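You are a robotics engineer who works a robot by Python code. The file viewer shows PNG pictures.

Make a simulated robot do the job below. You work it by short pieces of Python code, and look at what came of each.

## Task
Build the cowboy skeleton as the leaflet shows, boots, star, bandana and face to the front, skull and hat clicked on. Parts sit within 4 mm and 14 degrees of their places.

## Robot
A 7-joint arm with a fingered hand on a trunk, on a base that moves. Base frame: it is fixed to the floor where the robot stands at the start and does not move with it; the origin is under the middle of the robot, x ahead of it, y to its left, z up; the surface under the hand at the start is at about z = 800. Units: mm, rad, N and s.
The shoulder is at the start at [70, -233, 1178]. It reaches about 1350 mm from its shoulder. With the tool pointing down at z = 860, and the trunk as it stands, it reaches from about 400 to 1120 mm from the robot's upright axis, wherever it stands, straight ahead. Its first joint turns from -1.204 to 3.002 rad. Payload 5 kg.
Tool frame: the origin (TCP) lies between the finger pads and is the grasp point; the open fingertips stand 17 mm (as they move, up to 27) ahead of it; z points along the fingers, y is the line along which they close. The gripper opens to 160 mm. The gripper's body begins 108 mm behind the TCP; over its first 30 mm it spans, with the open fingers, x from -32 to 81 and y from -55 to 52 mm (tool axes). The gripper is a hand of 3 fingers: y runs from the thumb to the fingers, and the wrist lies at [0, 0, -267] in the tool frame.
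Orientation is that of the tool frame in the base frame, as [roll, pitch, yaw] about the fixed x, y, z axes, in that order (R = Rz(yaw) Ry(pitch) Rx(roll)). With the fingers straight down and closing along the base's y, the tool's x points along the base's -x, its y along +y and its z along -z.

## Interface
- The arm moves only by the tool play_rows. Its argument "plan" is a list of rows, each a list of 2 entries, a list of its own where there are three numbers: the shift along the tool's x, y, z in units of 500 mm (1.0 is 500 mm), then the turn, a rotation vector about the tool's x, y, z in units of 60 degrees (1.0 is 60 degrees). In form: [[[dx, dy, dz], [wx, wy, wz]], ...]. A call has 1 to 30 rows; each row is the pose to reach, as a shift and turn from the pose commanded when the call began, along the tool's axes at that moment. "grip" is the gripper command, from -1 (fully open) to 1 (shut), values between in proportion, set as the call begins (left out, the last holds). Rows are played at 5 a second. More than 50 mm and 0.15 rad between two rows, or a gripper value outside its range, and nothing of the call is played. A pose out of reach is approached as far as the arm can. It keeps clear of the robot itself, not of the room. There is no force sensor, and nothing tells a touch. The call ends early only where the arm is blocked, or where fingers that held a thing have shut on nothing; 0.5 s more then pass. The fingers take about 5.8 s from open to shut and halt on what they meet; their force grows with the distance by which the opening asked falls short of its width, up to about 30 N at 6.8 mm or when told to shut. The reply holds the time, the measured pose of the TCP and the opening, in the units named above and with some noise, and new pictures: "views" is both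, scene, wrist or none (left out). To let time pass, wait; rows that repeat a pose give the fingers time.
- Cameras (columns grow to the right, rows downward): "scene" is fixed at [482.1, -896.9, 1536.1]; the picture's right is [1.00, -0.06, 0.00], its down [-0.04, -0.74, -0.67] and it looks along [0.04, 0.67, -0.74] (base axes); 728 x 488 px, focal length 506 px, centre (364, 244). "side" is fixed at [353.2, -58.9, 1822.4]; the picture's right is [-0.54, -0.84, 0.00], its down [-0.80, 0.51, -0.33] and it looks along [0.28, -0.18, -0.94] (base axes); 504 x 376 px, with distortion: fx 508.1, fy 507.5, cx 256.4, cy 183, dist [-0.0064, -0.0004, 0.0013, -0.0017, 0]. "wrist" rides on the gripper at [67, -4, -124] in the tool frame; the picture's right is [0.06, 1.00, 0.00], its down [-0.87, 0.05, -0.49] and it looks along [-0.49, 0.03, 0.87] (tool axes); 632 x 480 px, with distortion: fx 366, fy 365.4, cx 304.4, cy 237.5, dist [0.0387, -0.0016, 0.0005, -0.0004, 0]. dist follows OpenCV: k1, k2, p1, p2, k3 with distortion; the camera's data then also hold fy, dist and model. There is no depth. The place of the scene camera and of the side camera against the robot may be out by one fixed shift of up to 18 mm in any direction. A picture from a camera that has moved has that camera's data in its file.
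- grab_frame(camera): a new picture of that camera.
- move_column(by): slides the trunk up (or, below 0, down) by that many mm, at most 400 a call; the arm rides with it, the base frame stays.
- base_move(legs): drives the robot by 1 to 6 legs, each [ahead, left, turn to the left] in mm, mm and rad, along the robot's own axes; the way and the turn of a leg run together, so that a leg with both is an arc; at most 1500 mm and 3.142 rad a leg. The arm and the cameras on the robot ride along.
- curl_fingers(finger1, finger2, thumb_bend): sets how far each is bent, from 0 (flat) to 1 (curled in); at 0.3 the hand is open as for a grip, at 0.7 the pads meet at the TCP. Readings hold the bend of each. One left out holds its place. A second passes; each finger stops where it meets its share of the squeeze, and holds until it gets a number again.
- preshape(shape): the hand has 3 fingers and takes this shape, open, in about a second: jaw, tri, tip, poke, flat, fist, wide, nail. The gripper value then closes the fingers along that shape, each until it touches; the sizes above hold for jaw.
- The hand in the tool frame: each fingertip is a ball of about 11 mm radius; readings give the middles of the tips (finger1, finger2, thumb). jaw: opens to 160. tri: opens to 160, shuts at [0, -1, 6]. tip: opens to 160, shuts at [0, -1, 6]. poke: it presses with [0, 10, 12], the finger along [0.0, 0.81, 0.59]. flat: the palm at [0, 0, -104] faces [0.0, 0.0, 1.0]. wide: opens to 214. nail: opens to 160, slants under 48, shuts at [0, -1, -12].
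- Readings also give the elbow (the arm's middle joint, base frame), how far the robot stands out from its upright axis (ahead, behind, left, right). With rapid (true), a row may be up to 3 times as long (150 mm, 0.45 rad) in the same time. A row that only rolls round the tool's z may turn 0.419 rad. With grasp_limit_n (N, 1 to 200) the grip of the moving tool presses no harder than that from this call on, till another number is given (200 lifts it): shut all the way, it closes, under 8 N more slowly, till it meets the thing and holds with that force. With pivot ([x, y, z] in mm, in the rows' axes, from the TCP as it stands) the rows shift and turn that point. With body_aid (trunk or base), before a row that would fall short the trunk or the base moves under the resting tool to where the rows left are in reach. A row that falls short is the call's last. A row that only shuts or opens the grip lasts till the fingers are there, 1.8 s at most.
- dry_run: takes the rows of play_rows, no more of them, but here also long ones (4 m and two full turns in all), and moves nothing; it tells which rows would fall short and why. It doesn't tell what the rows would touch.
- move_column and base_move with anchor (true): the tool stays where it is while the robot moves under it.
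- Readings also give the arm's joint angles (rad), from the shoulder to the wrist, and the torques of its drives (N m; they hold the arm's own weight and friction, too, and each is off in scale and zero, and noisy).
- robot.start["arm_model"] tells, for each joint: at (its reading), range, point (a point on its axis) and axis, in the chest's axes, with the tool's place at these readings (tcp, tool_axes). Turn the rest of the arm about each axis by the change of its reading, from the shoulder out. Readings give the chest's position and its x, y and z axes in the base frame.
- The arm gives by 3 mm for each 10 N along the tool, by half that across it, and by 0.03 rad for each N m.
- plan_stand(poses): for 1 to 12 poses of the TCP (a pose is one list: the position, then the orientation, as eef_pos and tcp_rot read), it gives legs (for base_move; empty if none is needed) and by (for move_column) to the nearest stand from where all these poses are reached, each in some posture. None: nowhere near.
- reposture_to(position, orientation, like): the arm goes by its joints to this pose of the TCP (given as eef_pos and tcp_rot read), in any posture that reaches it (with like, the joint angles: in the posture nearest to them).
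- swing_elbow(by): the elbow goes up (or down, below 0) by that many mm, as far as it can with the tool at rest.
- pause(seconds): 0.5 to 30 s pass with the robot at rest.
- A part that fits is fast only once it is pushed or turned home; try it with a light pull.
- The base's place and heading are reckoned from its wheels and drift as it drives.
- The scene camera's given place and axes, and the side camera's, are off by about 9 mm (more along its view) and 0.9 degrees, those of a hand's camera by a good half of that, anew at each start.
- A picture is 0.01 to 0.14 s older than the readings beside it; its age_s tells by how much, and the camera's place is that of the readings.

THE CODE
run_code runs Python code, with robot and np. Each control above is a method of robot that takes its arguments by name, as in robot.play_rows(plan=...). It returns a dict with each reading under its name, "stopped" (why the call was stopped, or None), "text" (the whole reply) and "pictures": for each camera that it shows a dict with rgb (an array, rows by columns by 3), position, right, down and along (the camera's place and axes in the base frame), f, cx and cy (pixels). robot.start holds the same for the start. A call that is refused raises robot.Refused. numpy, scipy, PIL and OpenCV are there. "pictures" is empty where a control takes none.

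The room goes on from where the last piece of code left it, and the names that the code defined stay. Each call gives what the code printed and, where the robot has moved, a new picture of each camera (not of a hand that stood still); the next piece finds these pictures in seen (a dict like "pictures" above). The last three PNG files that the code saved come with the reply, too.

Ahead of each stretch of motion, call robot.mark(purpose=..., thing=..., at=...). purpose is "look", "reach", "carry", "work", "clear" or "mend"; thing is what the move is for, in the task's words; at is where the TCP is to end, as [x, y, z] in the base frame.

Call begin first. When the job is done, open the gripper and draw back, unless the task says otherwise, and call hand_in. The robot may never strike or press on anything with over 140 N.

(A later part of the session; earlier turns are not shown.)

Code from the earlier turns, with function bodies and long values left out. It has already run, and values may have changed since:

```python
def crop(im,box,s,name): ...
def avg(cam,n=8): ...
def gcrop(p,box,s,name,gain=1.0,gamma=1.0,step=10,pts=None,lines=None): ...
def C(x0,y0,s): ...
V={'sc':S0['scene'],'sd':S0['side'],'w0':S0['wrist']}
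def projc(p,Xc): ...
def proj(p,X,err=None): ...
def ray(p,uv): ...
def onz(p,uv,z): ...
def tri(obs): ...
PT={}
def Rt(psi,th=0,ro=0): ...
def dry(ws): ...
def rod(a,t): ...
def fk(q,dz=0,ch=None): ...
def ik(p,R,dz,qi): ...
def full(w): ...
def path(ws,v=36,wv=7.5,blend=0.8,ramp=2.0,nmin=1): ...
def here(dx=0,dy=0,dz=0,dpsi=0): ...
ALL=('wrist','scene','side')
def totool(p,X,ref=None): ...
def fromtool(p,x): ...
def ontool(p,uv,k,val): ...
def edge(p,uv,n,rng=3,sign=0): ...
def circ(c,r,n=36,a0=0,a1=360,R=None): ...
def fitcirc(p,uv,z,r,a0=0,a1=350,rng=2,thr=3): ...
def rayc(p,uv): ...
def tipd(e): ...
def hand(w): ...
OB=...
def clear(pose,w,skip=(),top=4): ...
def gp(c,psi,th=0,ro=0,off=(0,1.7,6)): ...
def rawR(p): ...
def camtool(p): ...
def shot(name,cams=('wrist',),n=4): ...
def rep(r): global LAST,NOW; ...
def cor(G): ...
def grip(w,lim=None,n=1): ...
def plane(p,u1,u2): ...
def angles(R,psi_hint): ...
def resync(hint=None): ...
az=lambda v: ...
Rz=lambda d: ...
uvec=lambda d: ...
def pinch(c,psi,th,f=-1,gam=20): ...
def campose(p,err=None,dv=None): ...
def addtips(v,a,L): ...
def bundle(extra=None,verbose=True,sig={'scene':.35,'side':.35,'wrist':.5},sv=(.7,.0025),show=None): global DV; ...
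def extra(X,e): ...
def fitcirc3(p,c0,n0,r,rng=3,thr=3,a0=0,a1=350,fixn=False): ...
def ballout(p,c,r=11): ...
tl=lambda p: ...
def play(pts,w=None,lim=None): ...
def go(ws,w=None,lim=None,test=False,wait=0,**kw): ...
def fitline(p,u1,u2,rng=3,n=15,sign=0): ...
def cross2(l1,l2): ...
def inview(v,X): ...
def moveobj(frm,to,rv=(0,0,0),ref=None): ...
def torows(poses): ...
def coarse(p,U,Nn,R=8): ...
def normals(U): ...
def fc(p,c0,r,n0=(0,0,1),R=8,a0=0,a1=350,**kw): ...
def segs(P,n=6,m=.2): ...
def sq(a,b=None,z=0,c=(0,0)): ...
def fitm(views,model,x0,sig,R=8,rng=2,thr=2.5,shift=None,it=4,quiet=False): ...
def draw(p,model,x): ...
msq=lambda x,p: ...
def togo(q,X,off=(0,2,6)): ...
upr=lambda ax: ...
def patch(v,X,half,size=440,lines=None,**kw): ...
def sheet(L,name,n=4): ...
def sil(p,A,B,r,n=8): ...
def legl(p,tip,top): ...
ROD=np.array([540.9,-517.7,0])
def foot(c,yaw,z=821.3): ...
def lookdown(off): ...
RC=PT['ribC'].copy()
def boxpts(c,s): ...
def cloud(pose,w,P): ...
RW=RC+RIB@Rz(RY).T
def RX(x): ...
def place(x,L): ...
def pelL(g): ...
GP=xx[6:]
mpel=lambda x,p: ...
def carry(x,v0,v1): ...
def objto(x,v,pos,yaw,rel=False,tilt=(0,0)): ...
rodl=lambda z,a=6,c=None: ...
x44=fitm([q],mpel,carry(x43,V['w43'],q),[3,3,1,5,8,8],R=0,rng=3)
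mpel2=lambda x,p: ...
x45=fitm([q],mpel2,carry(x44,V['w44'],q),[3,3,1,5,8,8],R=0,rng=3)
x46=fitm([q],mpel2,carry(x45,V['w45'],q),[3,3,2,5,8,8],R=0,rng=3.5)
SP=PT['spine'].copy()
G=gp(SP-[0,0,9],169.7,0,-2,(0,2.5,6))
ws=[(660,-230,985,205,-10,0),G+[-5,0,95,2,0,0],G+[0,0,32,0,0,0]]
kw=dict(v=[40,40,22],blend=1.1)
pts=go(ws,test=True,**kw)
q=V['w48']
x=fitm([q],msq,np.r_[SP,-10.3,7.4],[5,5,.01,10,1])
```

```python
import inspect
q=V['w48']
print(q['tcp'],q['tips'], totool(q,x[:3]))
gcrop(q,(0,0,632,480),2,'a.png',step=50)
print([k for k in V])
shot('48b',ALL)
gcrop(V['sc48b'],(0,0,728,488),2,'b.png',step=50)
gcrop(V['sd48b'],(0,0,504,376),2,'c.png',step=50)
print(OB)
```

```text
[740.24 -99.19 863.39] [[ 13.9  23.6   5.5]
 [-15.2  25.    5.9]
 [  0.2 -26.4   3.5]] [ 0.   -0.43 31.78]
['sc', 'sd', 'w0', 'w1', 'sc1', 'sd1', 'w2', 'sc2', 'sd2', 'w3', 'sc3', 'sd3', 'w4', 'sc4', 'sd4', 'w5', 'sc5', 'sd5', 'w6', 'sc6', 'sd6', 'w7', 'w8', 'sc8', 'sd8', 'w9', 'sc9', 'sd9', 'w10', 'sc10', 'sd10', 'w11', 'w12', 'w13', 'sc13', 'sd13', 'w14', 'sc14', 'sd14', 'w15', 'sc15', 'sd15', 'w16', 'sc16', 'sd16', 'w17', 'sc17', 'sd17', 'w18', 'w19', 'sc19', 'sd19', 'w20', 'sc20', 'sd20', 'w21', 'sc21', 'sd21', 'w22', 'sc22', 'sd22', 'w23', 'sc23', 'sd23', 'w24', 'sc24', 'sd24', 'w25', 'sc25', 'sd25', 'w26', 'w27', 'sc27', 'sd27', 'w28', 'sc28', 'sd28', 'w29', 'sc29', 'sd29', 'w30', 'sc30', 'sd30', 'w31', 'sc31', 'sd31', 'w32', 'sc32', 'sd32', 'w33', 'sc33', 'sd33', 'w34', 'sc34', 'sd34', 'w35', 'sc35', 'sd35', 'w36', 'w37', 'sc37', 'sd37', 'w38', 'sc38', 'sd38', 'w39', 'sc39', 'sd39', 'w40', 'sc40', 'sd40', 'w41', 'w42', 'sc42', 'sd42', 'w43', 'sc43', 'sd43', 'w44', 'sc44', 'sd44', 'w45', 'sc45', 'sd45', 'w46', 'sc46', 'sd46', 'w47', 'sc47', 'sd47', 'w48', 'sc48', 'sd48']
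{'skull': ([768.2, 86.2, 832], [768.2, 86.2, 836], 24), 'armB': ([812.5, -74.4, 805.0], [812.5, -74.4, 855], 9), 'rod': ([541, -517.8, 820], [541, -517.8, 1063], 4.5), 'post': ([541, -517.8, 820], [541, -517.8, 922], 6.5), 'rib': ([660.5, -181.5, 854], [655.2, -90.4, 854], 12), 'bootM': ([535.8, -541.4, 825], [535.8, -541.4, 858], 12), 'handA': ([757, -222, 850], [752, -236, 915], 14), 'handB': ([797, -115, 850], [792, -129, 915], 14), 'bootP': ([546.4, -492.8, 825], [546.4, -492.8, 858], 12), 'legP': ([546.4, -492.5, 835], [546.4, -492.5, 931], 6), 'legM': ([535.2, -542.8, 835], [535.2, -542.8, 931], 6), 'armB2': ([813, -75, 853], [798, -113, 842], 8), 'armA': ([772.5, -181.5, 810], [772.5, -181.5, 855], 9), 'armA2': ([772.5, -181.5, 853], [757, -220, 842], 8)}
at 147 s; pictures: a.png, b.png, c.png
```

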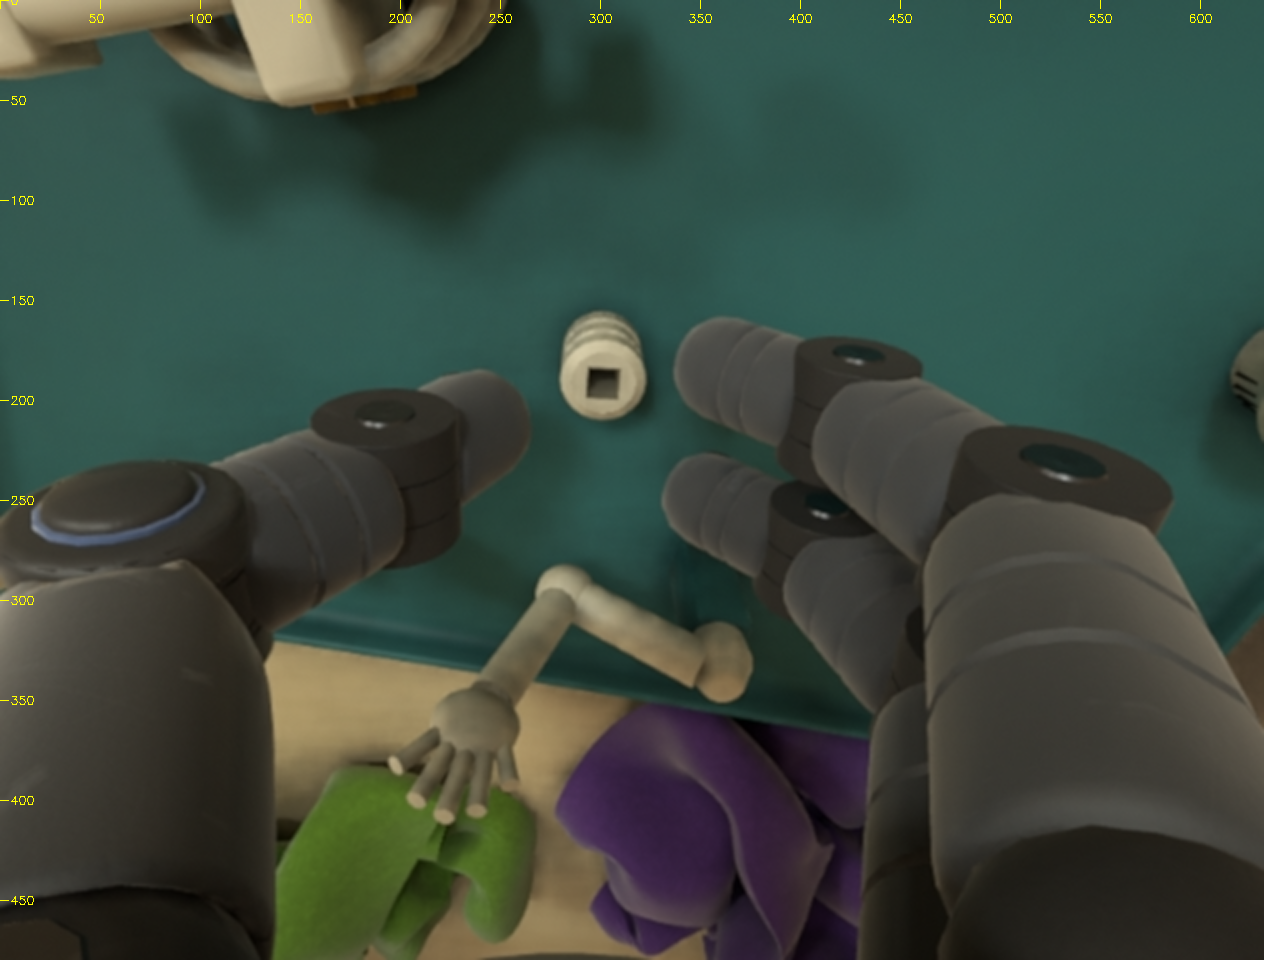

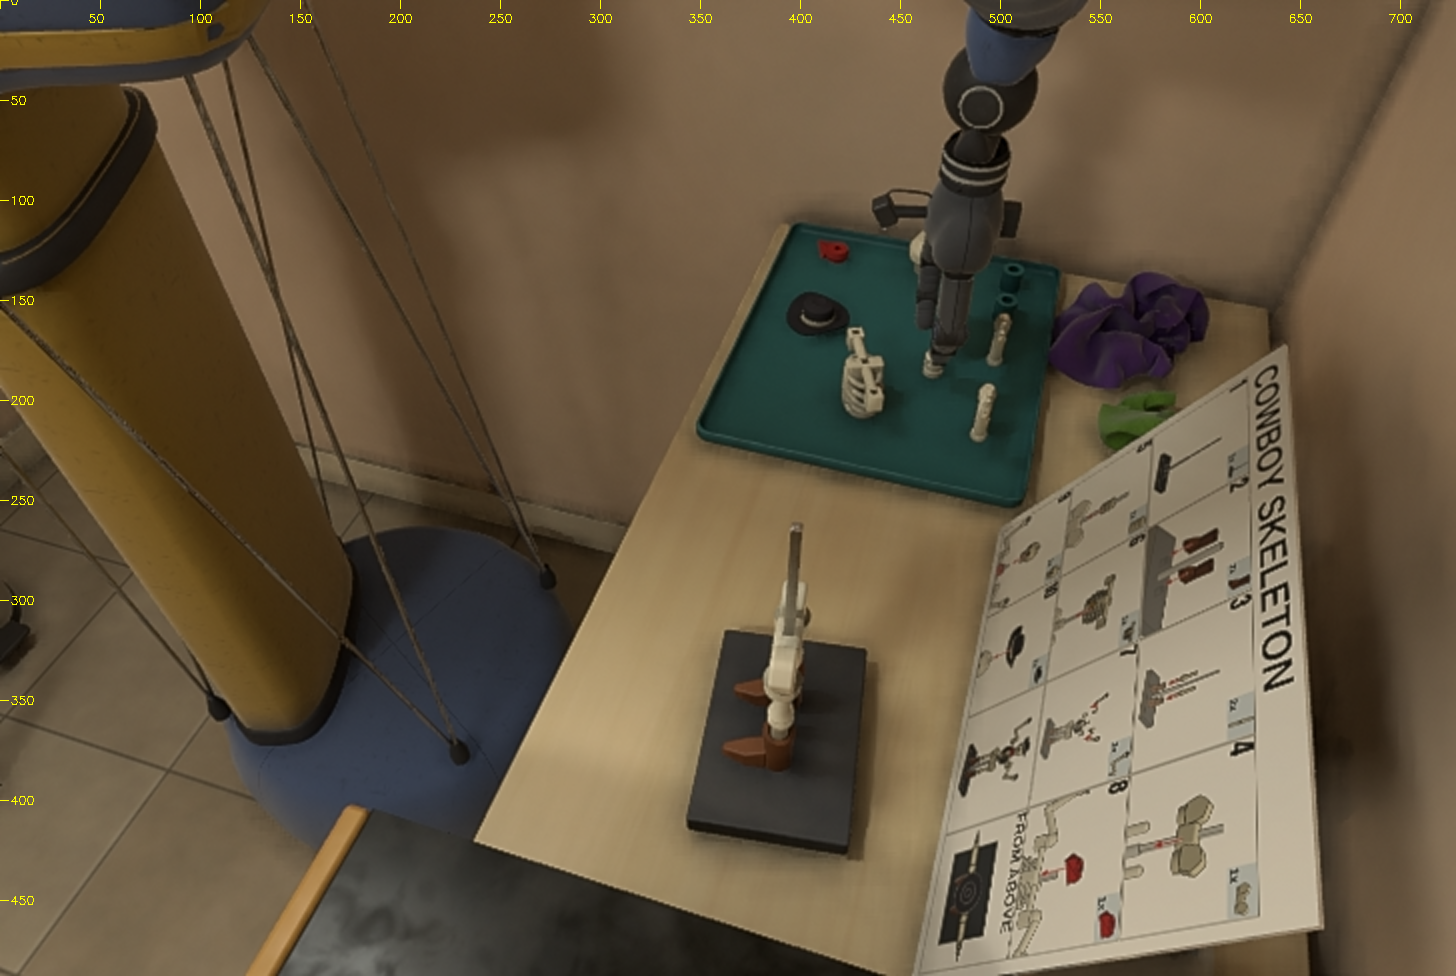

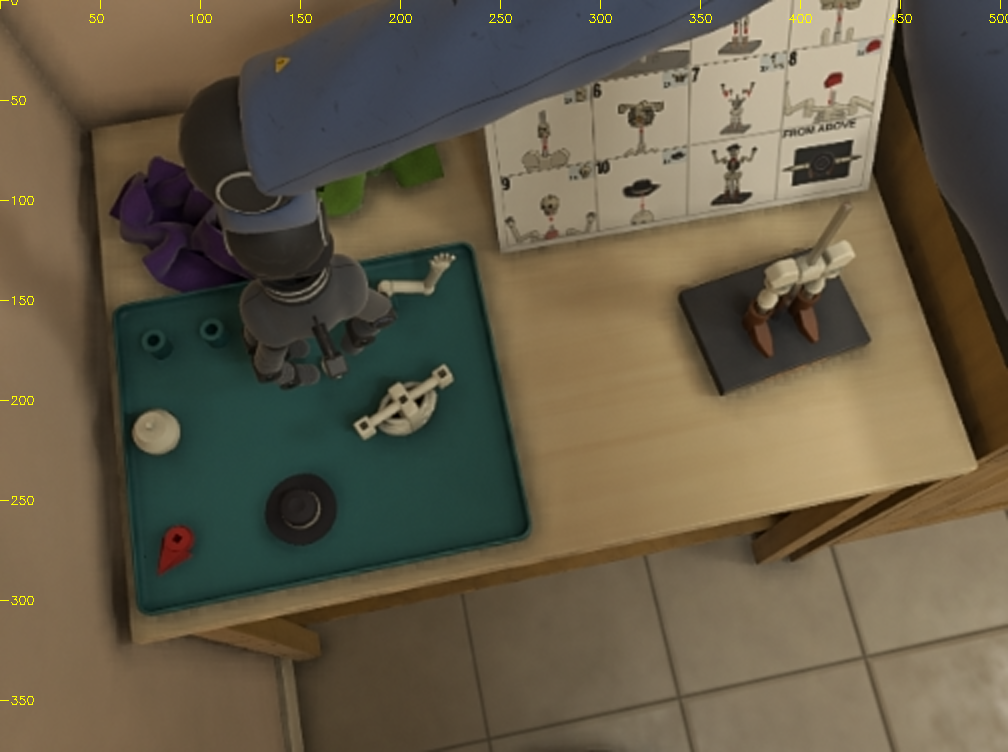

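```python
d=togo(q,x[:3]-[0,0,9],(-0.3,2.2,6));print(d)
tgt=here(*d);print(tgt,clear(tgt,29))
robot.mark(purpose='reach',thing='spine piece',at=[float(a) for a in tgt[:3]])
go([tgt],v=14)
shot('49')
grip(8,4)
shot('50',ALL)
sheet([gcrop(V[k],(200,150,440,330),3,None,step=20) for k in ['w49','w50']],'a.png')
for k in ['w49','w50']:
    xx=fitm([V[k]],msq,x,[3,3,.01,10,.3]);print(V[k]['tcp'],totool(V[k],xx[:3]))
```

```text
[ -0.62  -1.79 -34.85]
[ 739.59 -100.11  825.68  169.7     0.     -2.  ] [(15.8, 'handB', 'box'), (26.8, 'armA', 'tm'), (28.4, 'armA2', 'tm'), (30.3, 'armB', 'f-15d')]
t 148.4 stop None tcp [740.72 -99.87 826.28] d [1.13 0.24 0.6 ] drot [-0.2  -0.04  0.26] w 29.8 meas-cam [-0.52 -1.23  0.02]
  tips [[13.9, 23.6, 5.5], [-15.2, 25.0, 5.9], [0.2, -26.4, 3.5]] q [1.391, 0.438, -2.026, 1.559, -1.005, -0.154, 1.285] tq [56.58, 2.59, 16.37, 3.11, 0.02, -0.17, -0.08] chest [8.1, -5.2, 1519.8]
t 149.5 stop None tcp [740.76 -99.81 826.1 ] d [1.16 0.3  0.42] drot [-0.16 -0.06  0.25] w 12.3 meas-cam [-0.66 -1.29  0.  ]
  tips [[15.2, 18.2, 5.6], [-14.5, 15.2, 5.7], [-0.6, -16.2, 3.9]] q [1.389, 0.438, -2.026, 1.559, -1.005, -0.154, 1.285] tq [56.13, 1.7, 16.72, 3.34, 0.02, -0.02, -0.04] chest [8.0, -5.2, 1519.8]
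fit [740.27 -97.18 831.61 -11.21   7.54] sd [0.05 0.05 0.01 1.38 0.07] n 24 / 24 res 0.09
[740.72 -99.87 826.28] [ 0.91  2.74 -5.25]
fit [739.48 -97.55 831.61  -6.17   7.56] sd [0.05 0.05 0.01 1.27 0.07] n 24 / 24 res 0.05
[740.76 -99.81 826.1 ] [ 1.65  2.18 -5.45]
at 150 s; pictures: scene, wrist, side, a.png
```

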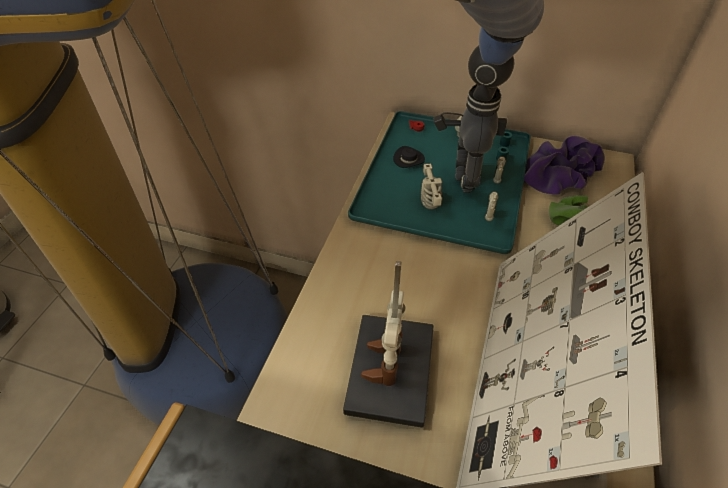

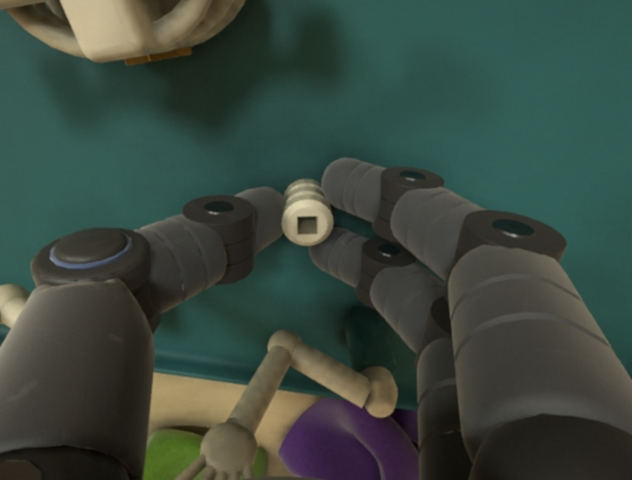

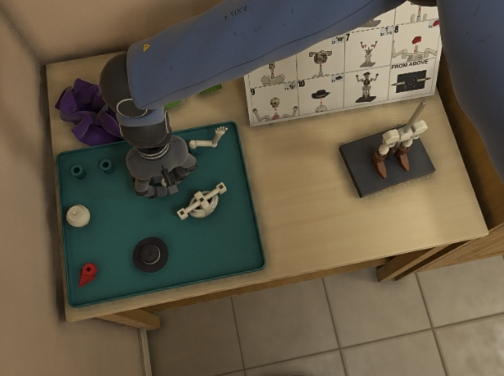

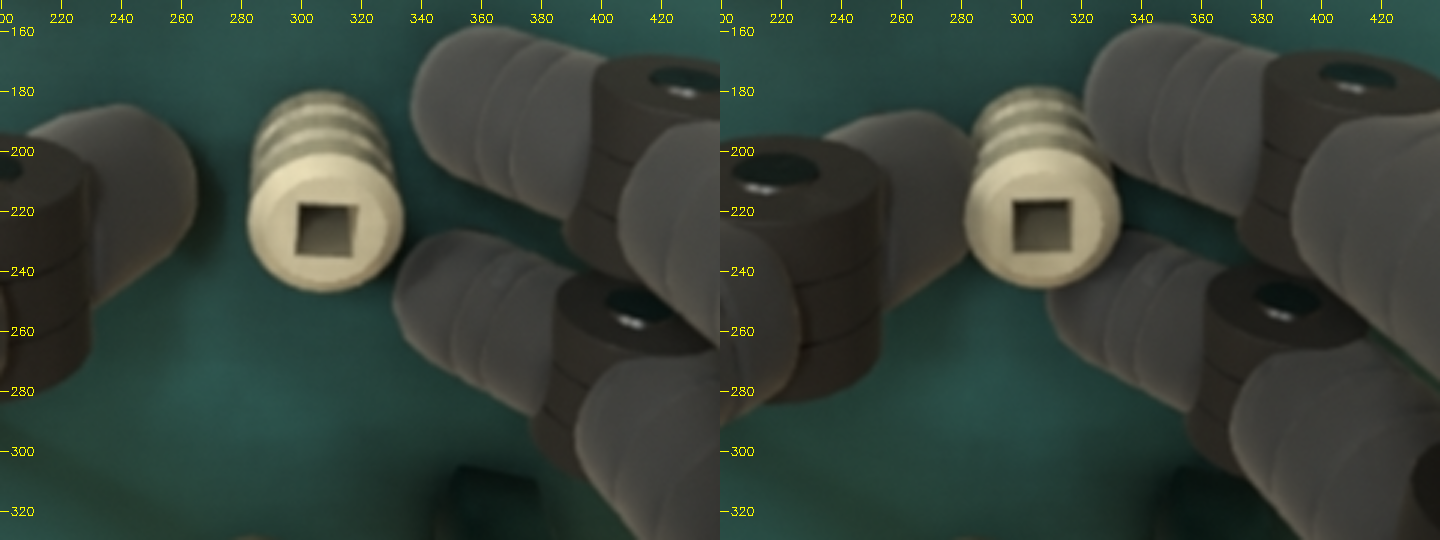

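```python
x50=xx.copy()
robot.mark(purpose='carry',thing='spine piece',at=[541.0,-517.5,976.0])
go([here(0,0,50)],v=20)
shot('51',ALL)
sheet([gcrop(V[k],(240,160,380,290),5,None,step=20) for k in ['w50','w51']],'a.png')
q=V['w51'];x0=np.r_[fromtool(q,totool(V['w50'],x50[:3])),x50[3:]]
x51=fitm([q],msq,x0,[3,3,.01,10,.3]);print(totool(q,x51[:3]))
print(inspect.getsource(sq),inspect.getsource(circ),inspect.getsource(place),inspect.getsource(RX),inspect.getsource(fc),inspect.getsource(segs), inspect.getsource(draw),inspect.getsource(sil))
```

```text
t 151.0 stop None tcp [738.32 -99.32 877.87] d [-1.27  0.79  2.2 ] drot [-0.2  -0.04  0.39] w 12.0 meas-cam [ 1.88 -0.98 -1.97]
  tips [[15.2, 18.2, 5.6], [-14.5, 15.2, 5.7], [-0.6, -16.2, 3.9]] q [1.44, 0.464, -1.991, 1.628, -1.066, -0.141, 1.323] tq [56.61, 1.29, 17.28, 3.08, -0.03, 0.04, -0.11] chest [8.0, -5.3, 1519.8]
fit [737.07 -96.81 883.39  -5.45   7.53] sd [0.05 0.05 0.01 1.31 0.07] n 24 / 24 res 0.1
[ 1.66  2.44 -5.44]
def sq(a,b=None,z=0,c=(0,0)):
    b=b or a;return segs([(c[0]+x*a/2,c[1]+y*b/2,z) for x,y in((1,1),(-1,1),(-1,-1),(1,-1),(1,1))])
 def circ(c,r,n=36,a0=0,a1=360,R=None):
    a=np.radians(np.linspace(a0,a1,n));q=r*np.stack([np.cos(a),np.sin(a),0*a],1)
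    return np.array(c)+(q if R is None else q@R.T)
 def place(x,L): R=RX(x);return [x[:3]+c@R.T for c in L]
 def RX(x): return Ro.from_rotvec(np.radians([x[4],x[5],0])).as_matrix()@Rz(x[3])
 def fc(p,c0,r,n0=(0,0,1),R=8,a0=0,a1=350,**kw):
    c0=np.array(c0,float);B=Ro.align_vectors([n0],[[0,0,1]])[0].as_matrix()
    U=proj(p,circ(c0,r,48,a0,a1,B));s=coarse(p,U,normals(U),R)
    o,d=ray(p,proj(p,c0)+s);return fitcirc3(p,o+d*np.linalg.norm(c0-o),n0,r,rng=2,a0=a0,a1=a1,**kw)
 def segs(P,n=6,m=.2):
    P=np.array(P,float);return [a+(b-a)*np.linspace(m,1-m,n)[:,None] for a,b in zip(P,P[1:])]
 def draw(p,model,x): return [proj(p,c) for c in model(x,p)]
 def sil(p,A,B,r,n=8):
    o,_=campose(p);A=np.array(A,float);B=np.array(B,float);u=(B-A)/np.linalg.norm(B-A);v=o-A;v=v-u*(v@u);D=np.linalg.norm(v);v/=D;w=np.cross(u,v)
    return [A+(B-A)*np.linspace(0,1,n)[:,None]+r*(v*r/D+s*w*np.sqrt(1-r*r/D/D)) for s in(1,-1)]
at 151 s; pictures: scene, wrist, side, a.png
```

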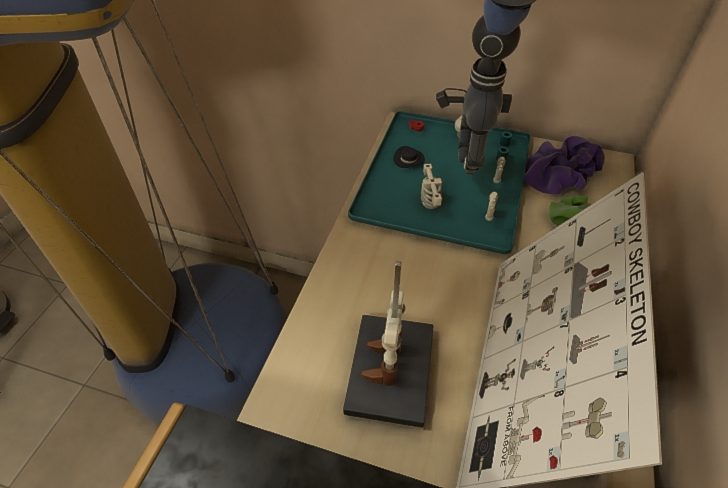

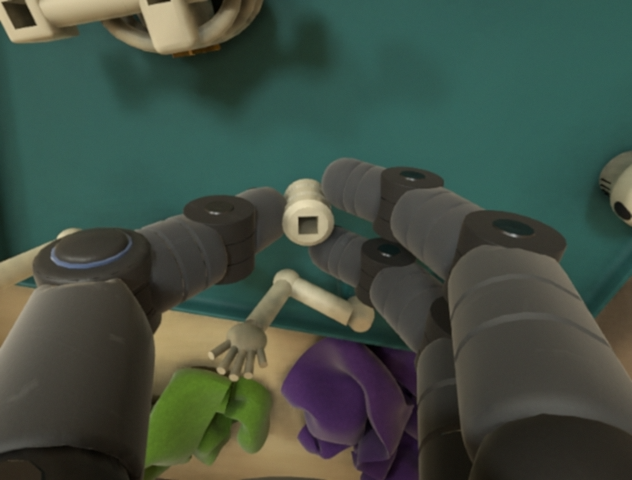

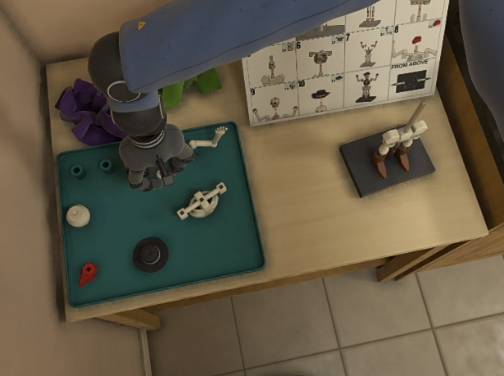

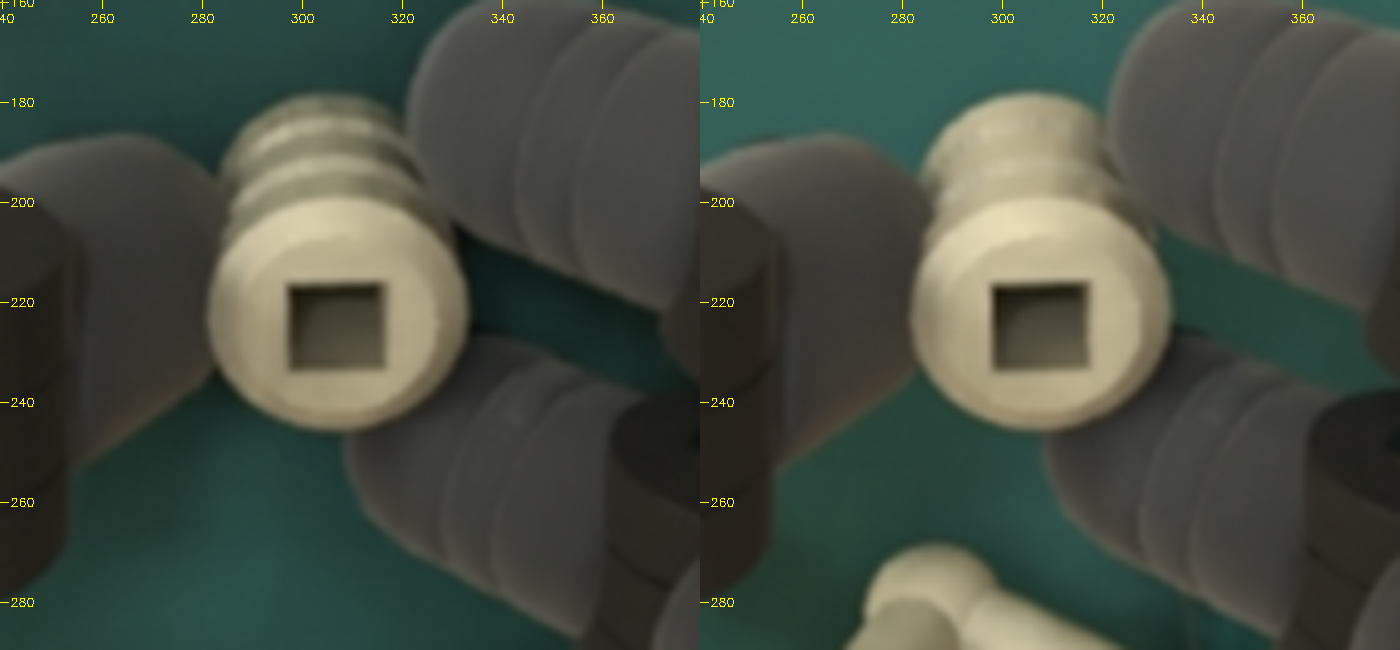

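```python
X6=np.r_[x51[:4],0,0]
H=objto(X6,q,[541.6,-517.4,1065+26+36],77.2);print(H)
ws=[np.r_[725,-125,980,178,H[4:]],np.r_[620,-380,1125,232,H[4:]],H]
go(ws,test=True)
go(ws)
shot('52',ALL)
q=V['w52'];X52=carry(X6,V['w51'],q);print(X52)
x52=fitm([q],msq,np.r_[X52[:4],7.55],[3,3,.01,10,.3],R=3);print(totool(q,x52[:3]))
gcrop(q,(230,100,390,260),6,'a.png',step=20,lines=[proj(q,c) for c in msq([541.5,-517.6,1065,77.2,6.8],q)])
```

```text
[ 544.26 -516.48 1121.48  252.74    0.07   -1.81]
18 rows: every row is in reach
t 154.9 stop None tcp [ 545.01 -516.57 1121.33] d [ 0.75 -0.09 -0.15] drot [-0.11  0.06 -0.12] w 10.7 meas-cam [1.59 0.67 0.87]
  tips [[15.2, 18.2, 5.6], [-15.2, 13.8, 5.9], [0.3, -15.0, 3.7]] q [1.997, 1.335, -2.147, 2.131, -1.4, 0.019, -0.501] tq [28.1, -16.49, 16.94, 1.3, -0.28, -0.13, -0.04] chest [4.8, -9.1, 1518.2]
[ 542.35 -517.48 1126.85   77.08   -0.11    0.06]
fit [ 542.06 -517.39 1126.85   78.54    7.53] sd [0.05 0.05 0.01 1.27 0.07] n 24 / 24 res 0.05
[ 1.67  2.74 -5.43]
at 155 s; pictures: scene, wrist, side, a.png
```

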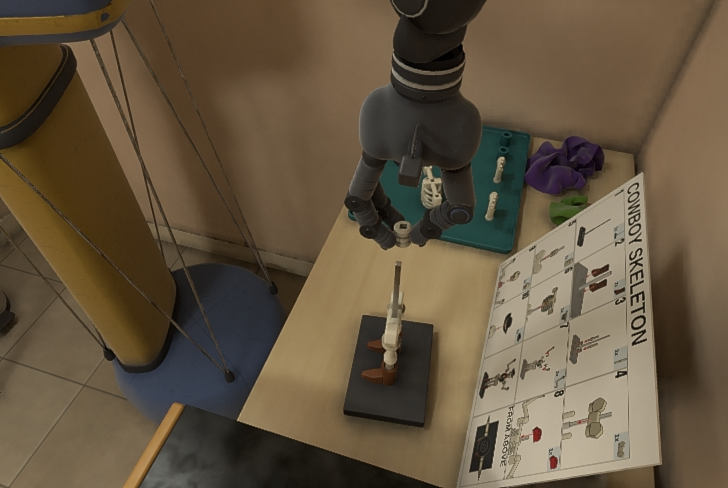

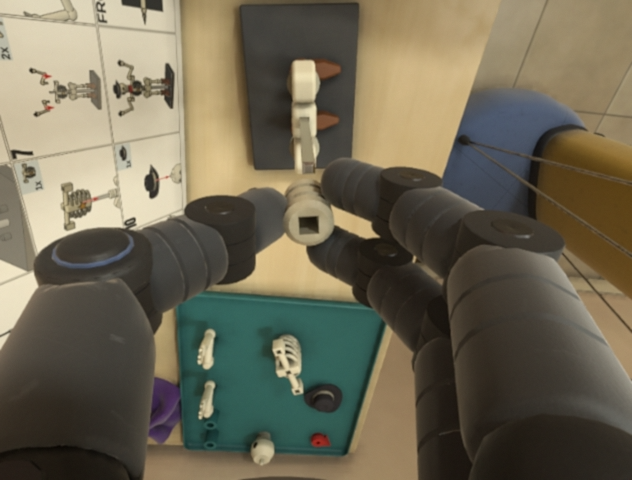

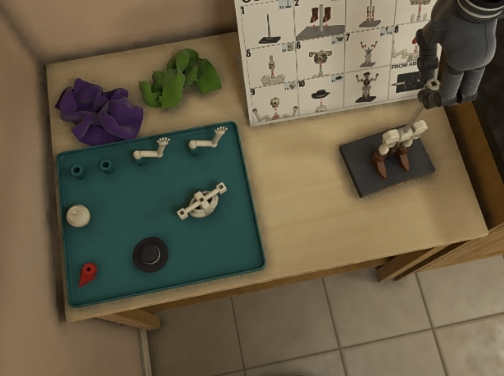

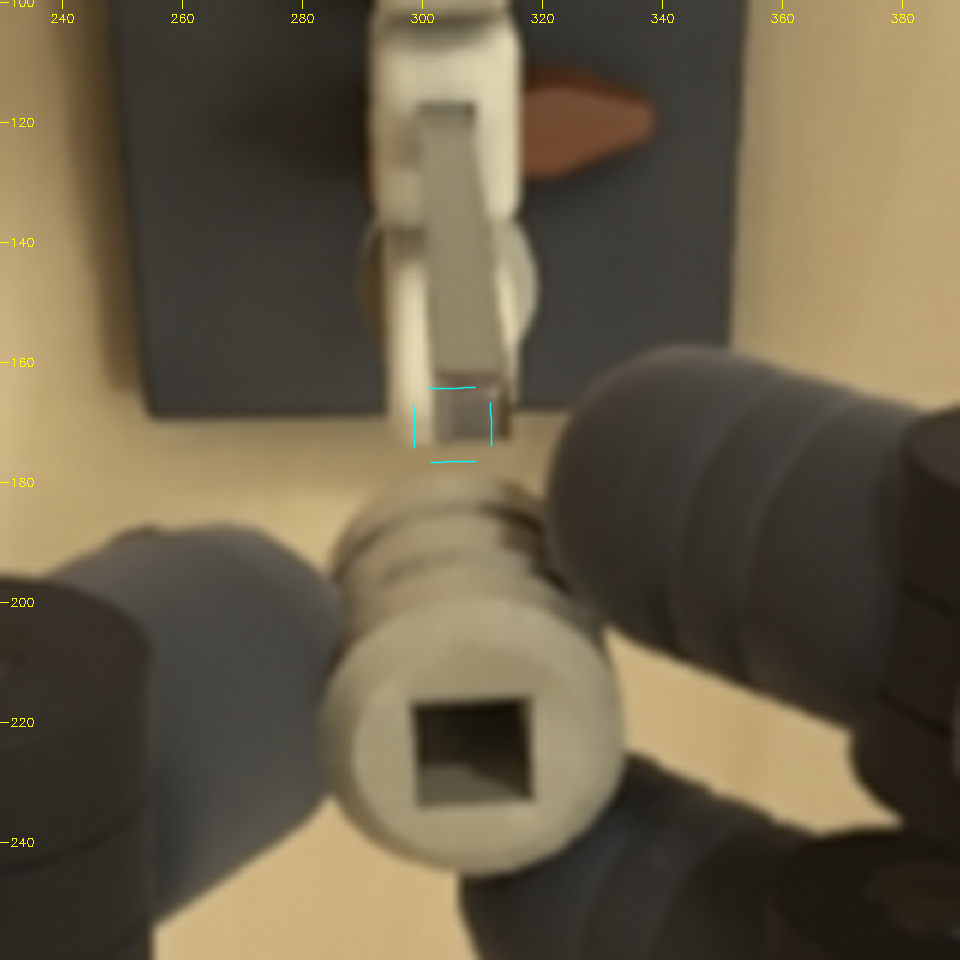

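```python
def mspine(x,p):
    a=az(campose(p)[0]-x[:3])-x[3]
    return place(x,sq(7.54)+[circ((0,0,-x[6]),x[7],24,a+70,a+290),circ((0,0,-x[8]),x[7],14,a-45,a+60)])
p=V['w49'];x49=fitm([p],mspine,[740.27,-97.18,831.61,-11.2,0,0,3,10.4,23],[2,2,.01,5,.001,.001,2,1,3],R=0)
SP=x49[6:]
for k,x0 in (('w50',x50),('w51',x51),('w52',x52)):
    xs=fitm([V[k]],mspine,np.r_[x0[:4],0,0,SP],[2,2,.01,5,5,5,.001,.001,.001],R=0,thr=1.5)
X52=xs
sheet([gcrop(V[k],(260,150,360,260),7,None,step=20,lines=draw(V[k],mspine,xx)) for k,xx in (('w49',x49),('w52',X52))],'a.png')
L=[]
for k in ('sc52','sd52'):
    p=V[k];u=proj(p,[541.5,-517.6,1095]).round().astype(int)
    L.append(gcrop(p,(u[0]-20,u[1]-30,u[0]+20,u[1]+30),16,None,step=10,pts=[proj(p,[541.5,-517.6,1065]),proj(p,X52[:3])]))
    print(k,proj(p,[541.5,-517.6,1065]),proj(p,X52[:3]),u)
sheet(L,'b.png')
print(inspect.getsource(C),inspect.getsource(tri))
```

```text
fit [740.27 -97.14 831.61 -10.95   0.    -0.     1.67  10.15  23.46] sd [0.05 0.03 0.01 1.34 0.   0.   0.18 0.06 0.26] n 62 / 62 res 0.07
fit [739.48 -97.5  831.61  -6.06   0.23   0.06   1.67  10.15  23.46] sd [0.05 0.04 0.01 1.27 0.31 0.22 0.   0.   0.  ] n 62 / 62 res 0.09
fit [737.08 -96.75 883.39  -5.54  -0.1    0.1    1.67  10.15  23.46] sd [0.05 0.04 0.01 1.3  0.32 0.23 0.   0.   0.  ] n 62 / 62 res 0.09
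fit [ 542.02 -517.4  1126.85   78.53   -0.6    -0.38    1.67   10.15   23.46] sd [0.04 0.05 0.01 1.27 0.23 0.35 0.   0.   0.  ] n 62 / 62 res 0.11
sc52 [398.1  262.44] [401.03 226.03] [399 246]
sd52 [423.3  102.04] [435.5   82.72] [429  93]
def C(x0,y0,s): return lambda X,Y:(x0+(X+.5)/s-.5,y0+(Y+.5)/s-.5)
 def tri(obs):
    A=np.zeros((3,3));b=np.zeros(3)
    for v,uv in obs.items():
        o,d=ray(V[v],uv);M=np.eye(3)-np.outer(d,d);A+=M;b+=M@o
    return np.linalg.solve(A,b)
at 155 s; pictures: a.png, b.png
```

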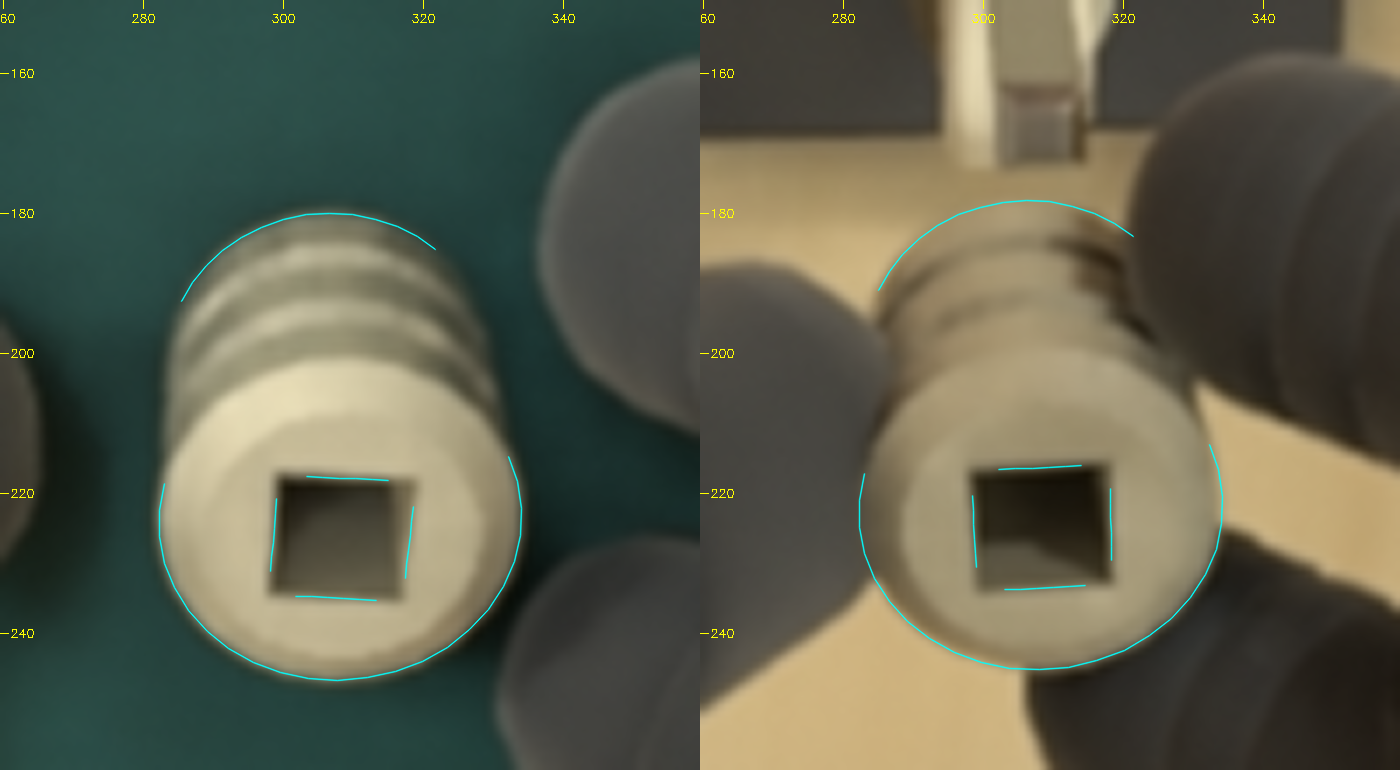

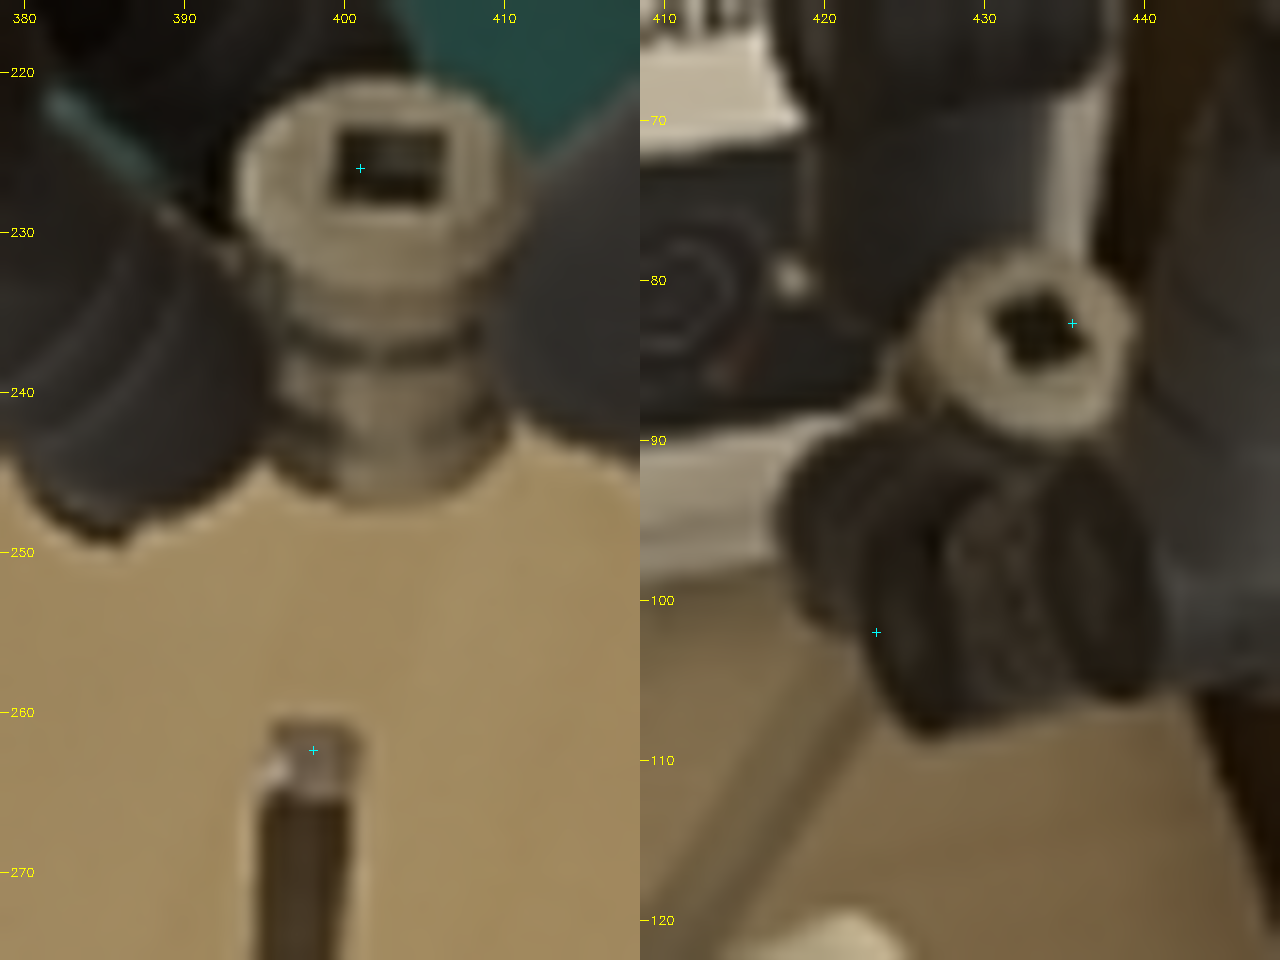

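```python
def stack(keys):
    p=dict(V[keys[0]]);p['f32']=np.mean([V[k]['f32'] for k in keys],0);return p
V['sdR']=stack(['sd48','sd48b','sd50','sd51']);V['scR']=stack(['sc48','sc48b','sc50','sc51'])
xh=fitm([V['sc52'],V['sd52']],msq,np.r_[tri({'sc52':(402.8,225.8),'sd52':(433.3,83.2)}),78,7.54],[3,3,3,3,.05],R=0)
def mrod(x,p):
    o=campose(p)[0];cs=[Rz(77.2)@np.array([a*3.4,b*3.4,0]) for a in(1,-1) for b in(1,-1)]
    v=o-x[:3];w=np.cross([0,0,1],v);s=[c@w for c in cs]
    return [x[:3]+cs[i]+np.linspace(-3,-50,20)[:,None]*np.array([x[3],x[4],1]) for i in(np.argmin(s),np.argmax(s))]
R0=np.array([541.5,-517.6,1065])
L=[]
for k in ('scR','sdR'):
    p=V[k];u=proj(p,R0).round().astype(int)
    L.append(gcrop(p,(u[0]-12,u[1]-10,u[0]+12,u[1]+20),24,None,step=5,pts=[proj(p,R0)],lines=draw(p,mrod,np.r_[R0,0,0])+draw(p,msq,np.r_[R0,77.2,4])+draw(p,msq,np.r_[R0-[0,0,3],77.2,6.8])))
sheet(L,'a.png')
for z in (1062,1065,1068): print(onz(q,(308.3,168.3),z))
```

```text
fit [ 544.15 -515.45 1124.81   78.77    7.54] sd [0.13 0.14 0.17 2.25 0.05] n 48 / 48 res 0.13
[ 539.64 -517.25 1062.  ]
[ 539.51 -518.28 1065.  ]
[ 539.38 -519.31 1068.  ]
at 155 s; pictures: a.png
```

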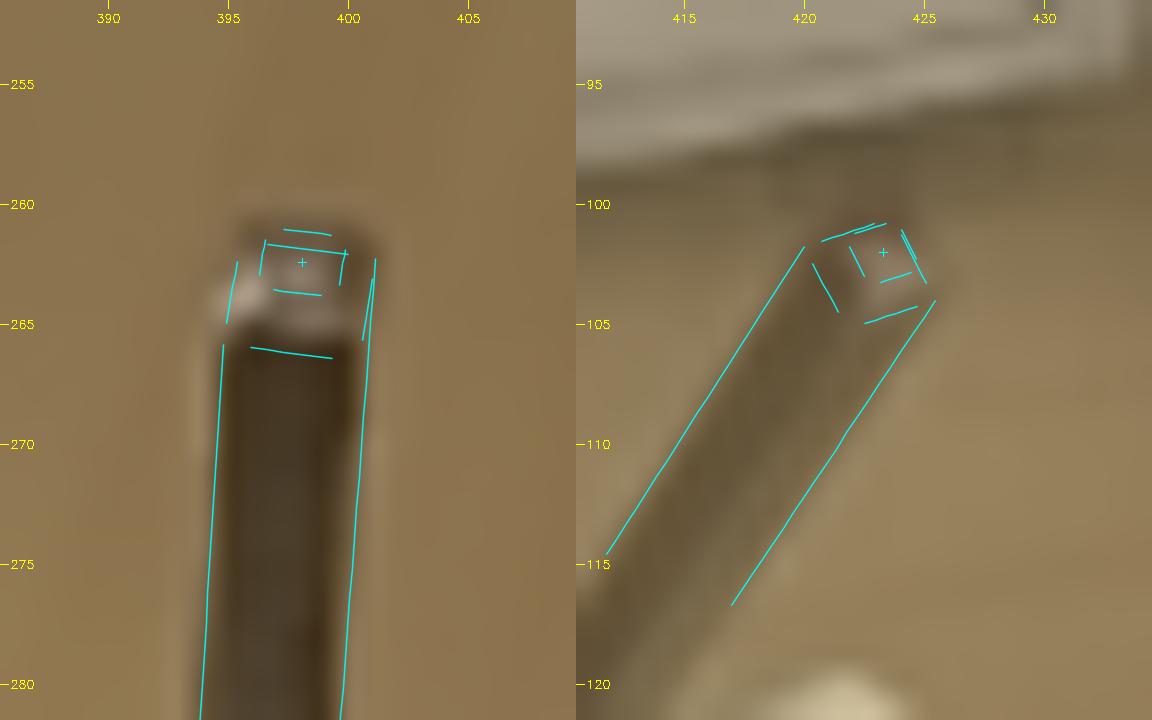

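```python
RT=np.array([541.4,-517.3,1065.5])
P=moveobj(X52[:3],X52[:3]+[-2.7,-1.75,-29.5],(0.5,0.3,-1.3))
go([P],v=12)
shot('53',ALL);q=V['w53']
X53=fitm([q],mspine,np.r_[carry(X52[:6],V['w52'],q),SP],[2,2,.01,5,5,5,.001,.001,.001],R=0,thr=1.5)
xh=fitm([V['sc53'],V['sd53']],msq,np.r_[RT+[0,0,30],77.2,7.54],[3,3,3,3,.05],R=0)
def fx(name,X,lines=None,hw=20,hh=26,s=16,f='a.png',**kw):
    L=[]
    for k in ('sc'+name,'sd'+name):
        p=V[k];u=proj(p,X).round().astype(int)
        L.append(gcrop(p,(u[0]-hw,u[1]-hh,u[0]+hw,u[1]+hh),s,None,step=10,lines=[proj(p,c) for c in lines or []],**kw))
    sheet(L,f)
fx('53',RT+[0,0,15],msq(xh,0)+msq(np.r_[RT,77.2,4],0))
```

```text
t 156.2 stop None tcp [ 542.52 -518.21 1091.4 ] d [ 0.98  0.04 -0.58] drot [-0.24  0.04  0.13] w 10.7 meas-cam [-0.42  0.21  0.1 ]
  tips [[15.2, 18.2, 5.6], [-15.2, 13.8, 5.9], [0.3, -15.0, 3.7]] q [1.96, 1.333, -2.183, 2.115, -1.344, -0.014, -0.501] tq [29.73, -14.58, 17.48, 2.38, -0.16, -0.17, -0.09] chest [5.1, -8.9, 1521.6]
fit [ 539.55 -519.01 1096.93   77.58   -0.19    0.39    1.67   10.15   23.46] sd [0.04 0.05 0.01 1.27 0.26 0.48 0.   0.   0.  ] n 62 / 62 res 0.14
fit [ 539.85 -517.31 1095.48   78.64    7.55] sd [0.13 0.14 0.18 2.27 0.05] n 48 / 48 res 0.13
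at 156 s; pictures: scene, wrist, side, a.png
```

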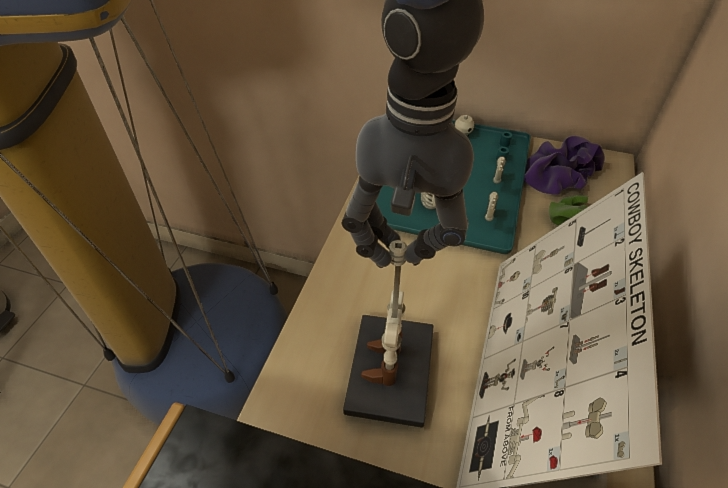

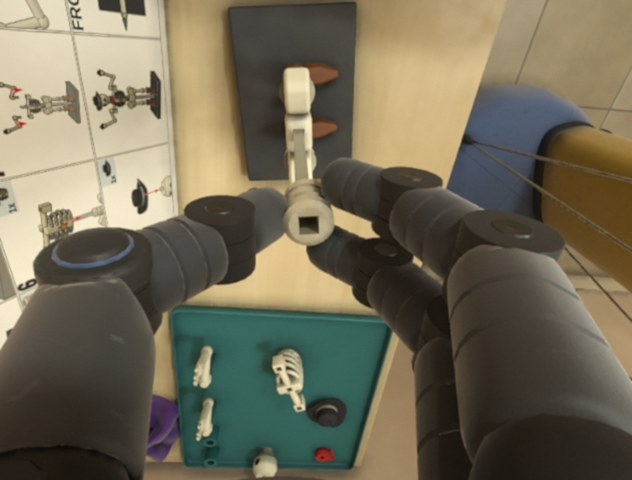

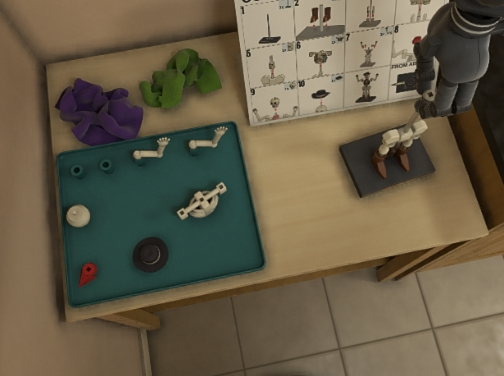

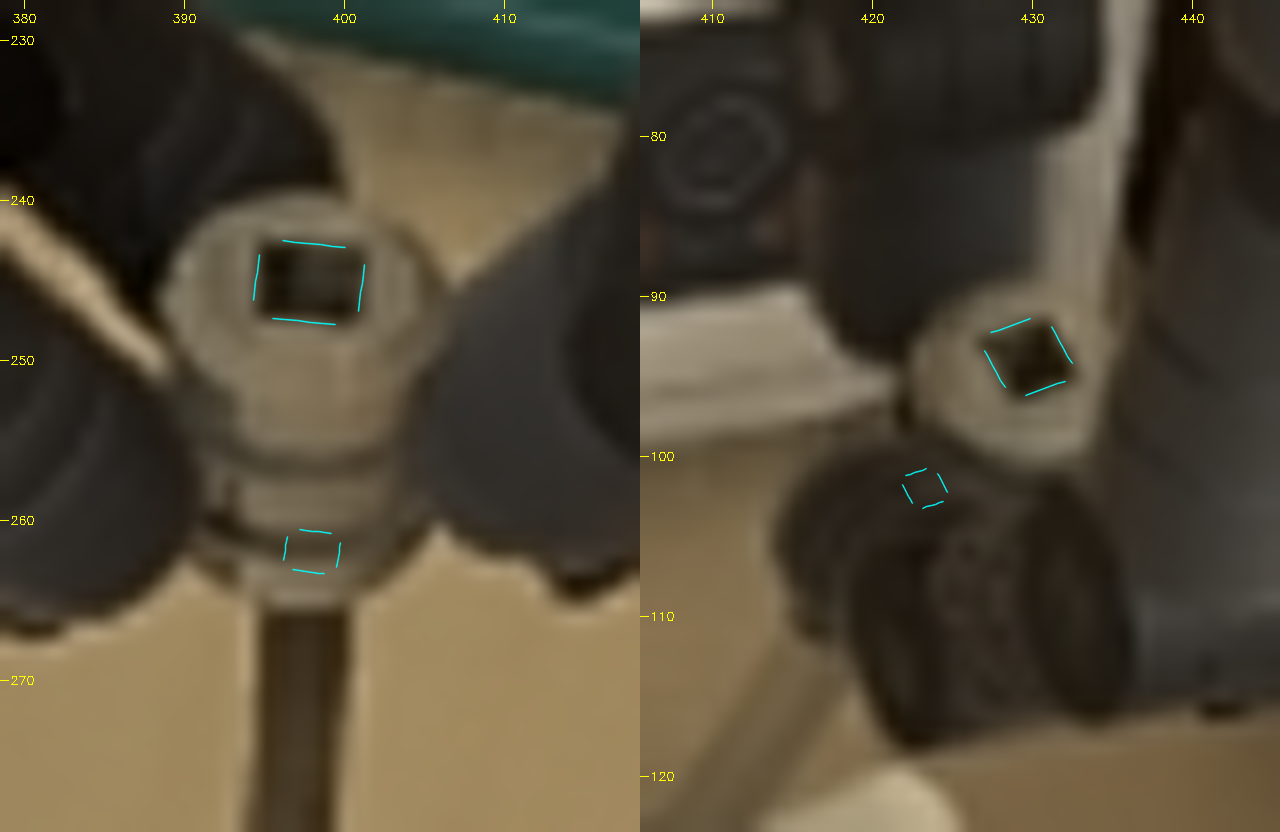

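```python
go([here(1.2,-0.1,-2.5),here(1.2,-0.1,-30)],v=[3,7],blend=.4)
shot('54',ALL);q=V['w54']
X54=fitm([q],mspine,np.r_[carry(X53[:6],V['w53'],q),SP],[2,2,.01,5,5,5,.001,.001,.001],R=0,thr=1.5);print(totool(q,X54[:3]))
fx('54',RT,msq(np.r_[RT,77.2,4],0))
gcrop(q,(230,100,390,260),5,'b.png',step=20)
```

```text
t 157.9 stop None tcp [ 542.59 -517.65 1062.57] d [-0.15  0.7   0.6 ] drot [-0.17  0.07  0.18] w 11.0 meas-cam [-0.39  0.45 -1.07]
  tips [[15.2, 18.2, 5.6], [-15.2, 15.3, 5.6], [0.3, -15.0, 3.7]] q [1.904, 1.323, -2.192, 2.094, -1.29, -0.049, -0.515] tq [28.92, -11.38, 15.72, 2.91, -0.7, -0.11, -0.07] chest [5.5, -8.6, 1521.6]
fit [ 539.93 -518.24 1068.1    77.56    0.25    0.29    1.67   10.15   23.46] sd [0.04 0.06 0.01 1.45 0.28 0.38 0.   0.   0.  ] n 62 / 62 res 0.22
[ 1.37  2.56 -5.44]
at 158 s; pictures: scene, wrist, side, a.png, b.png
```

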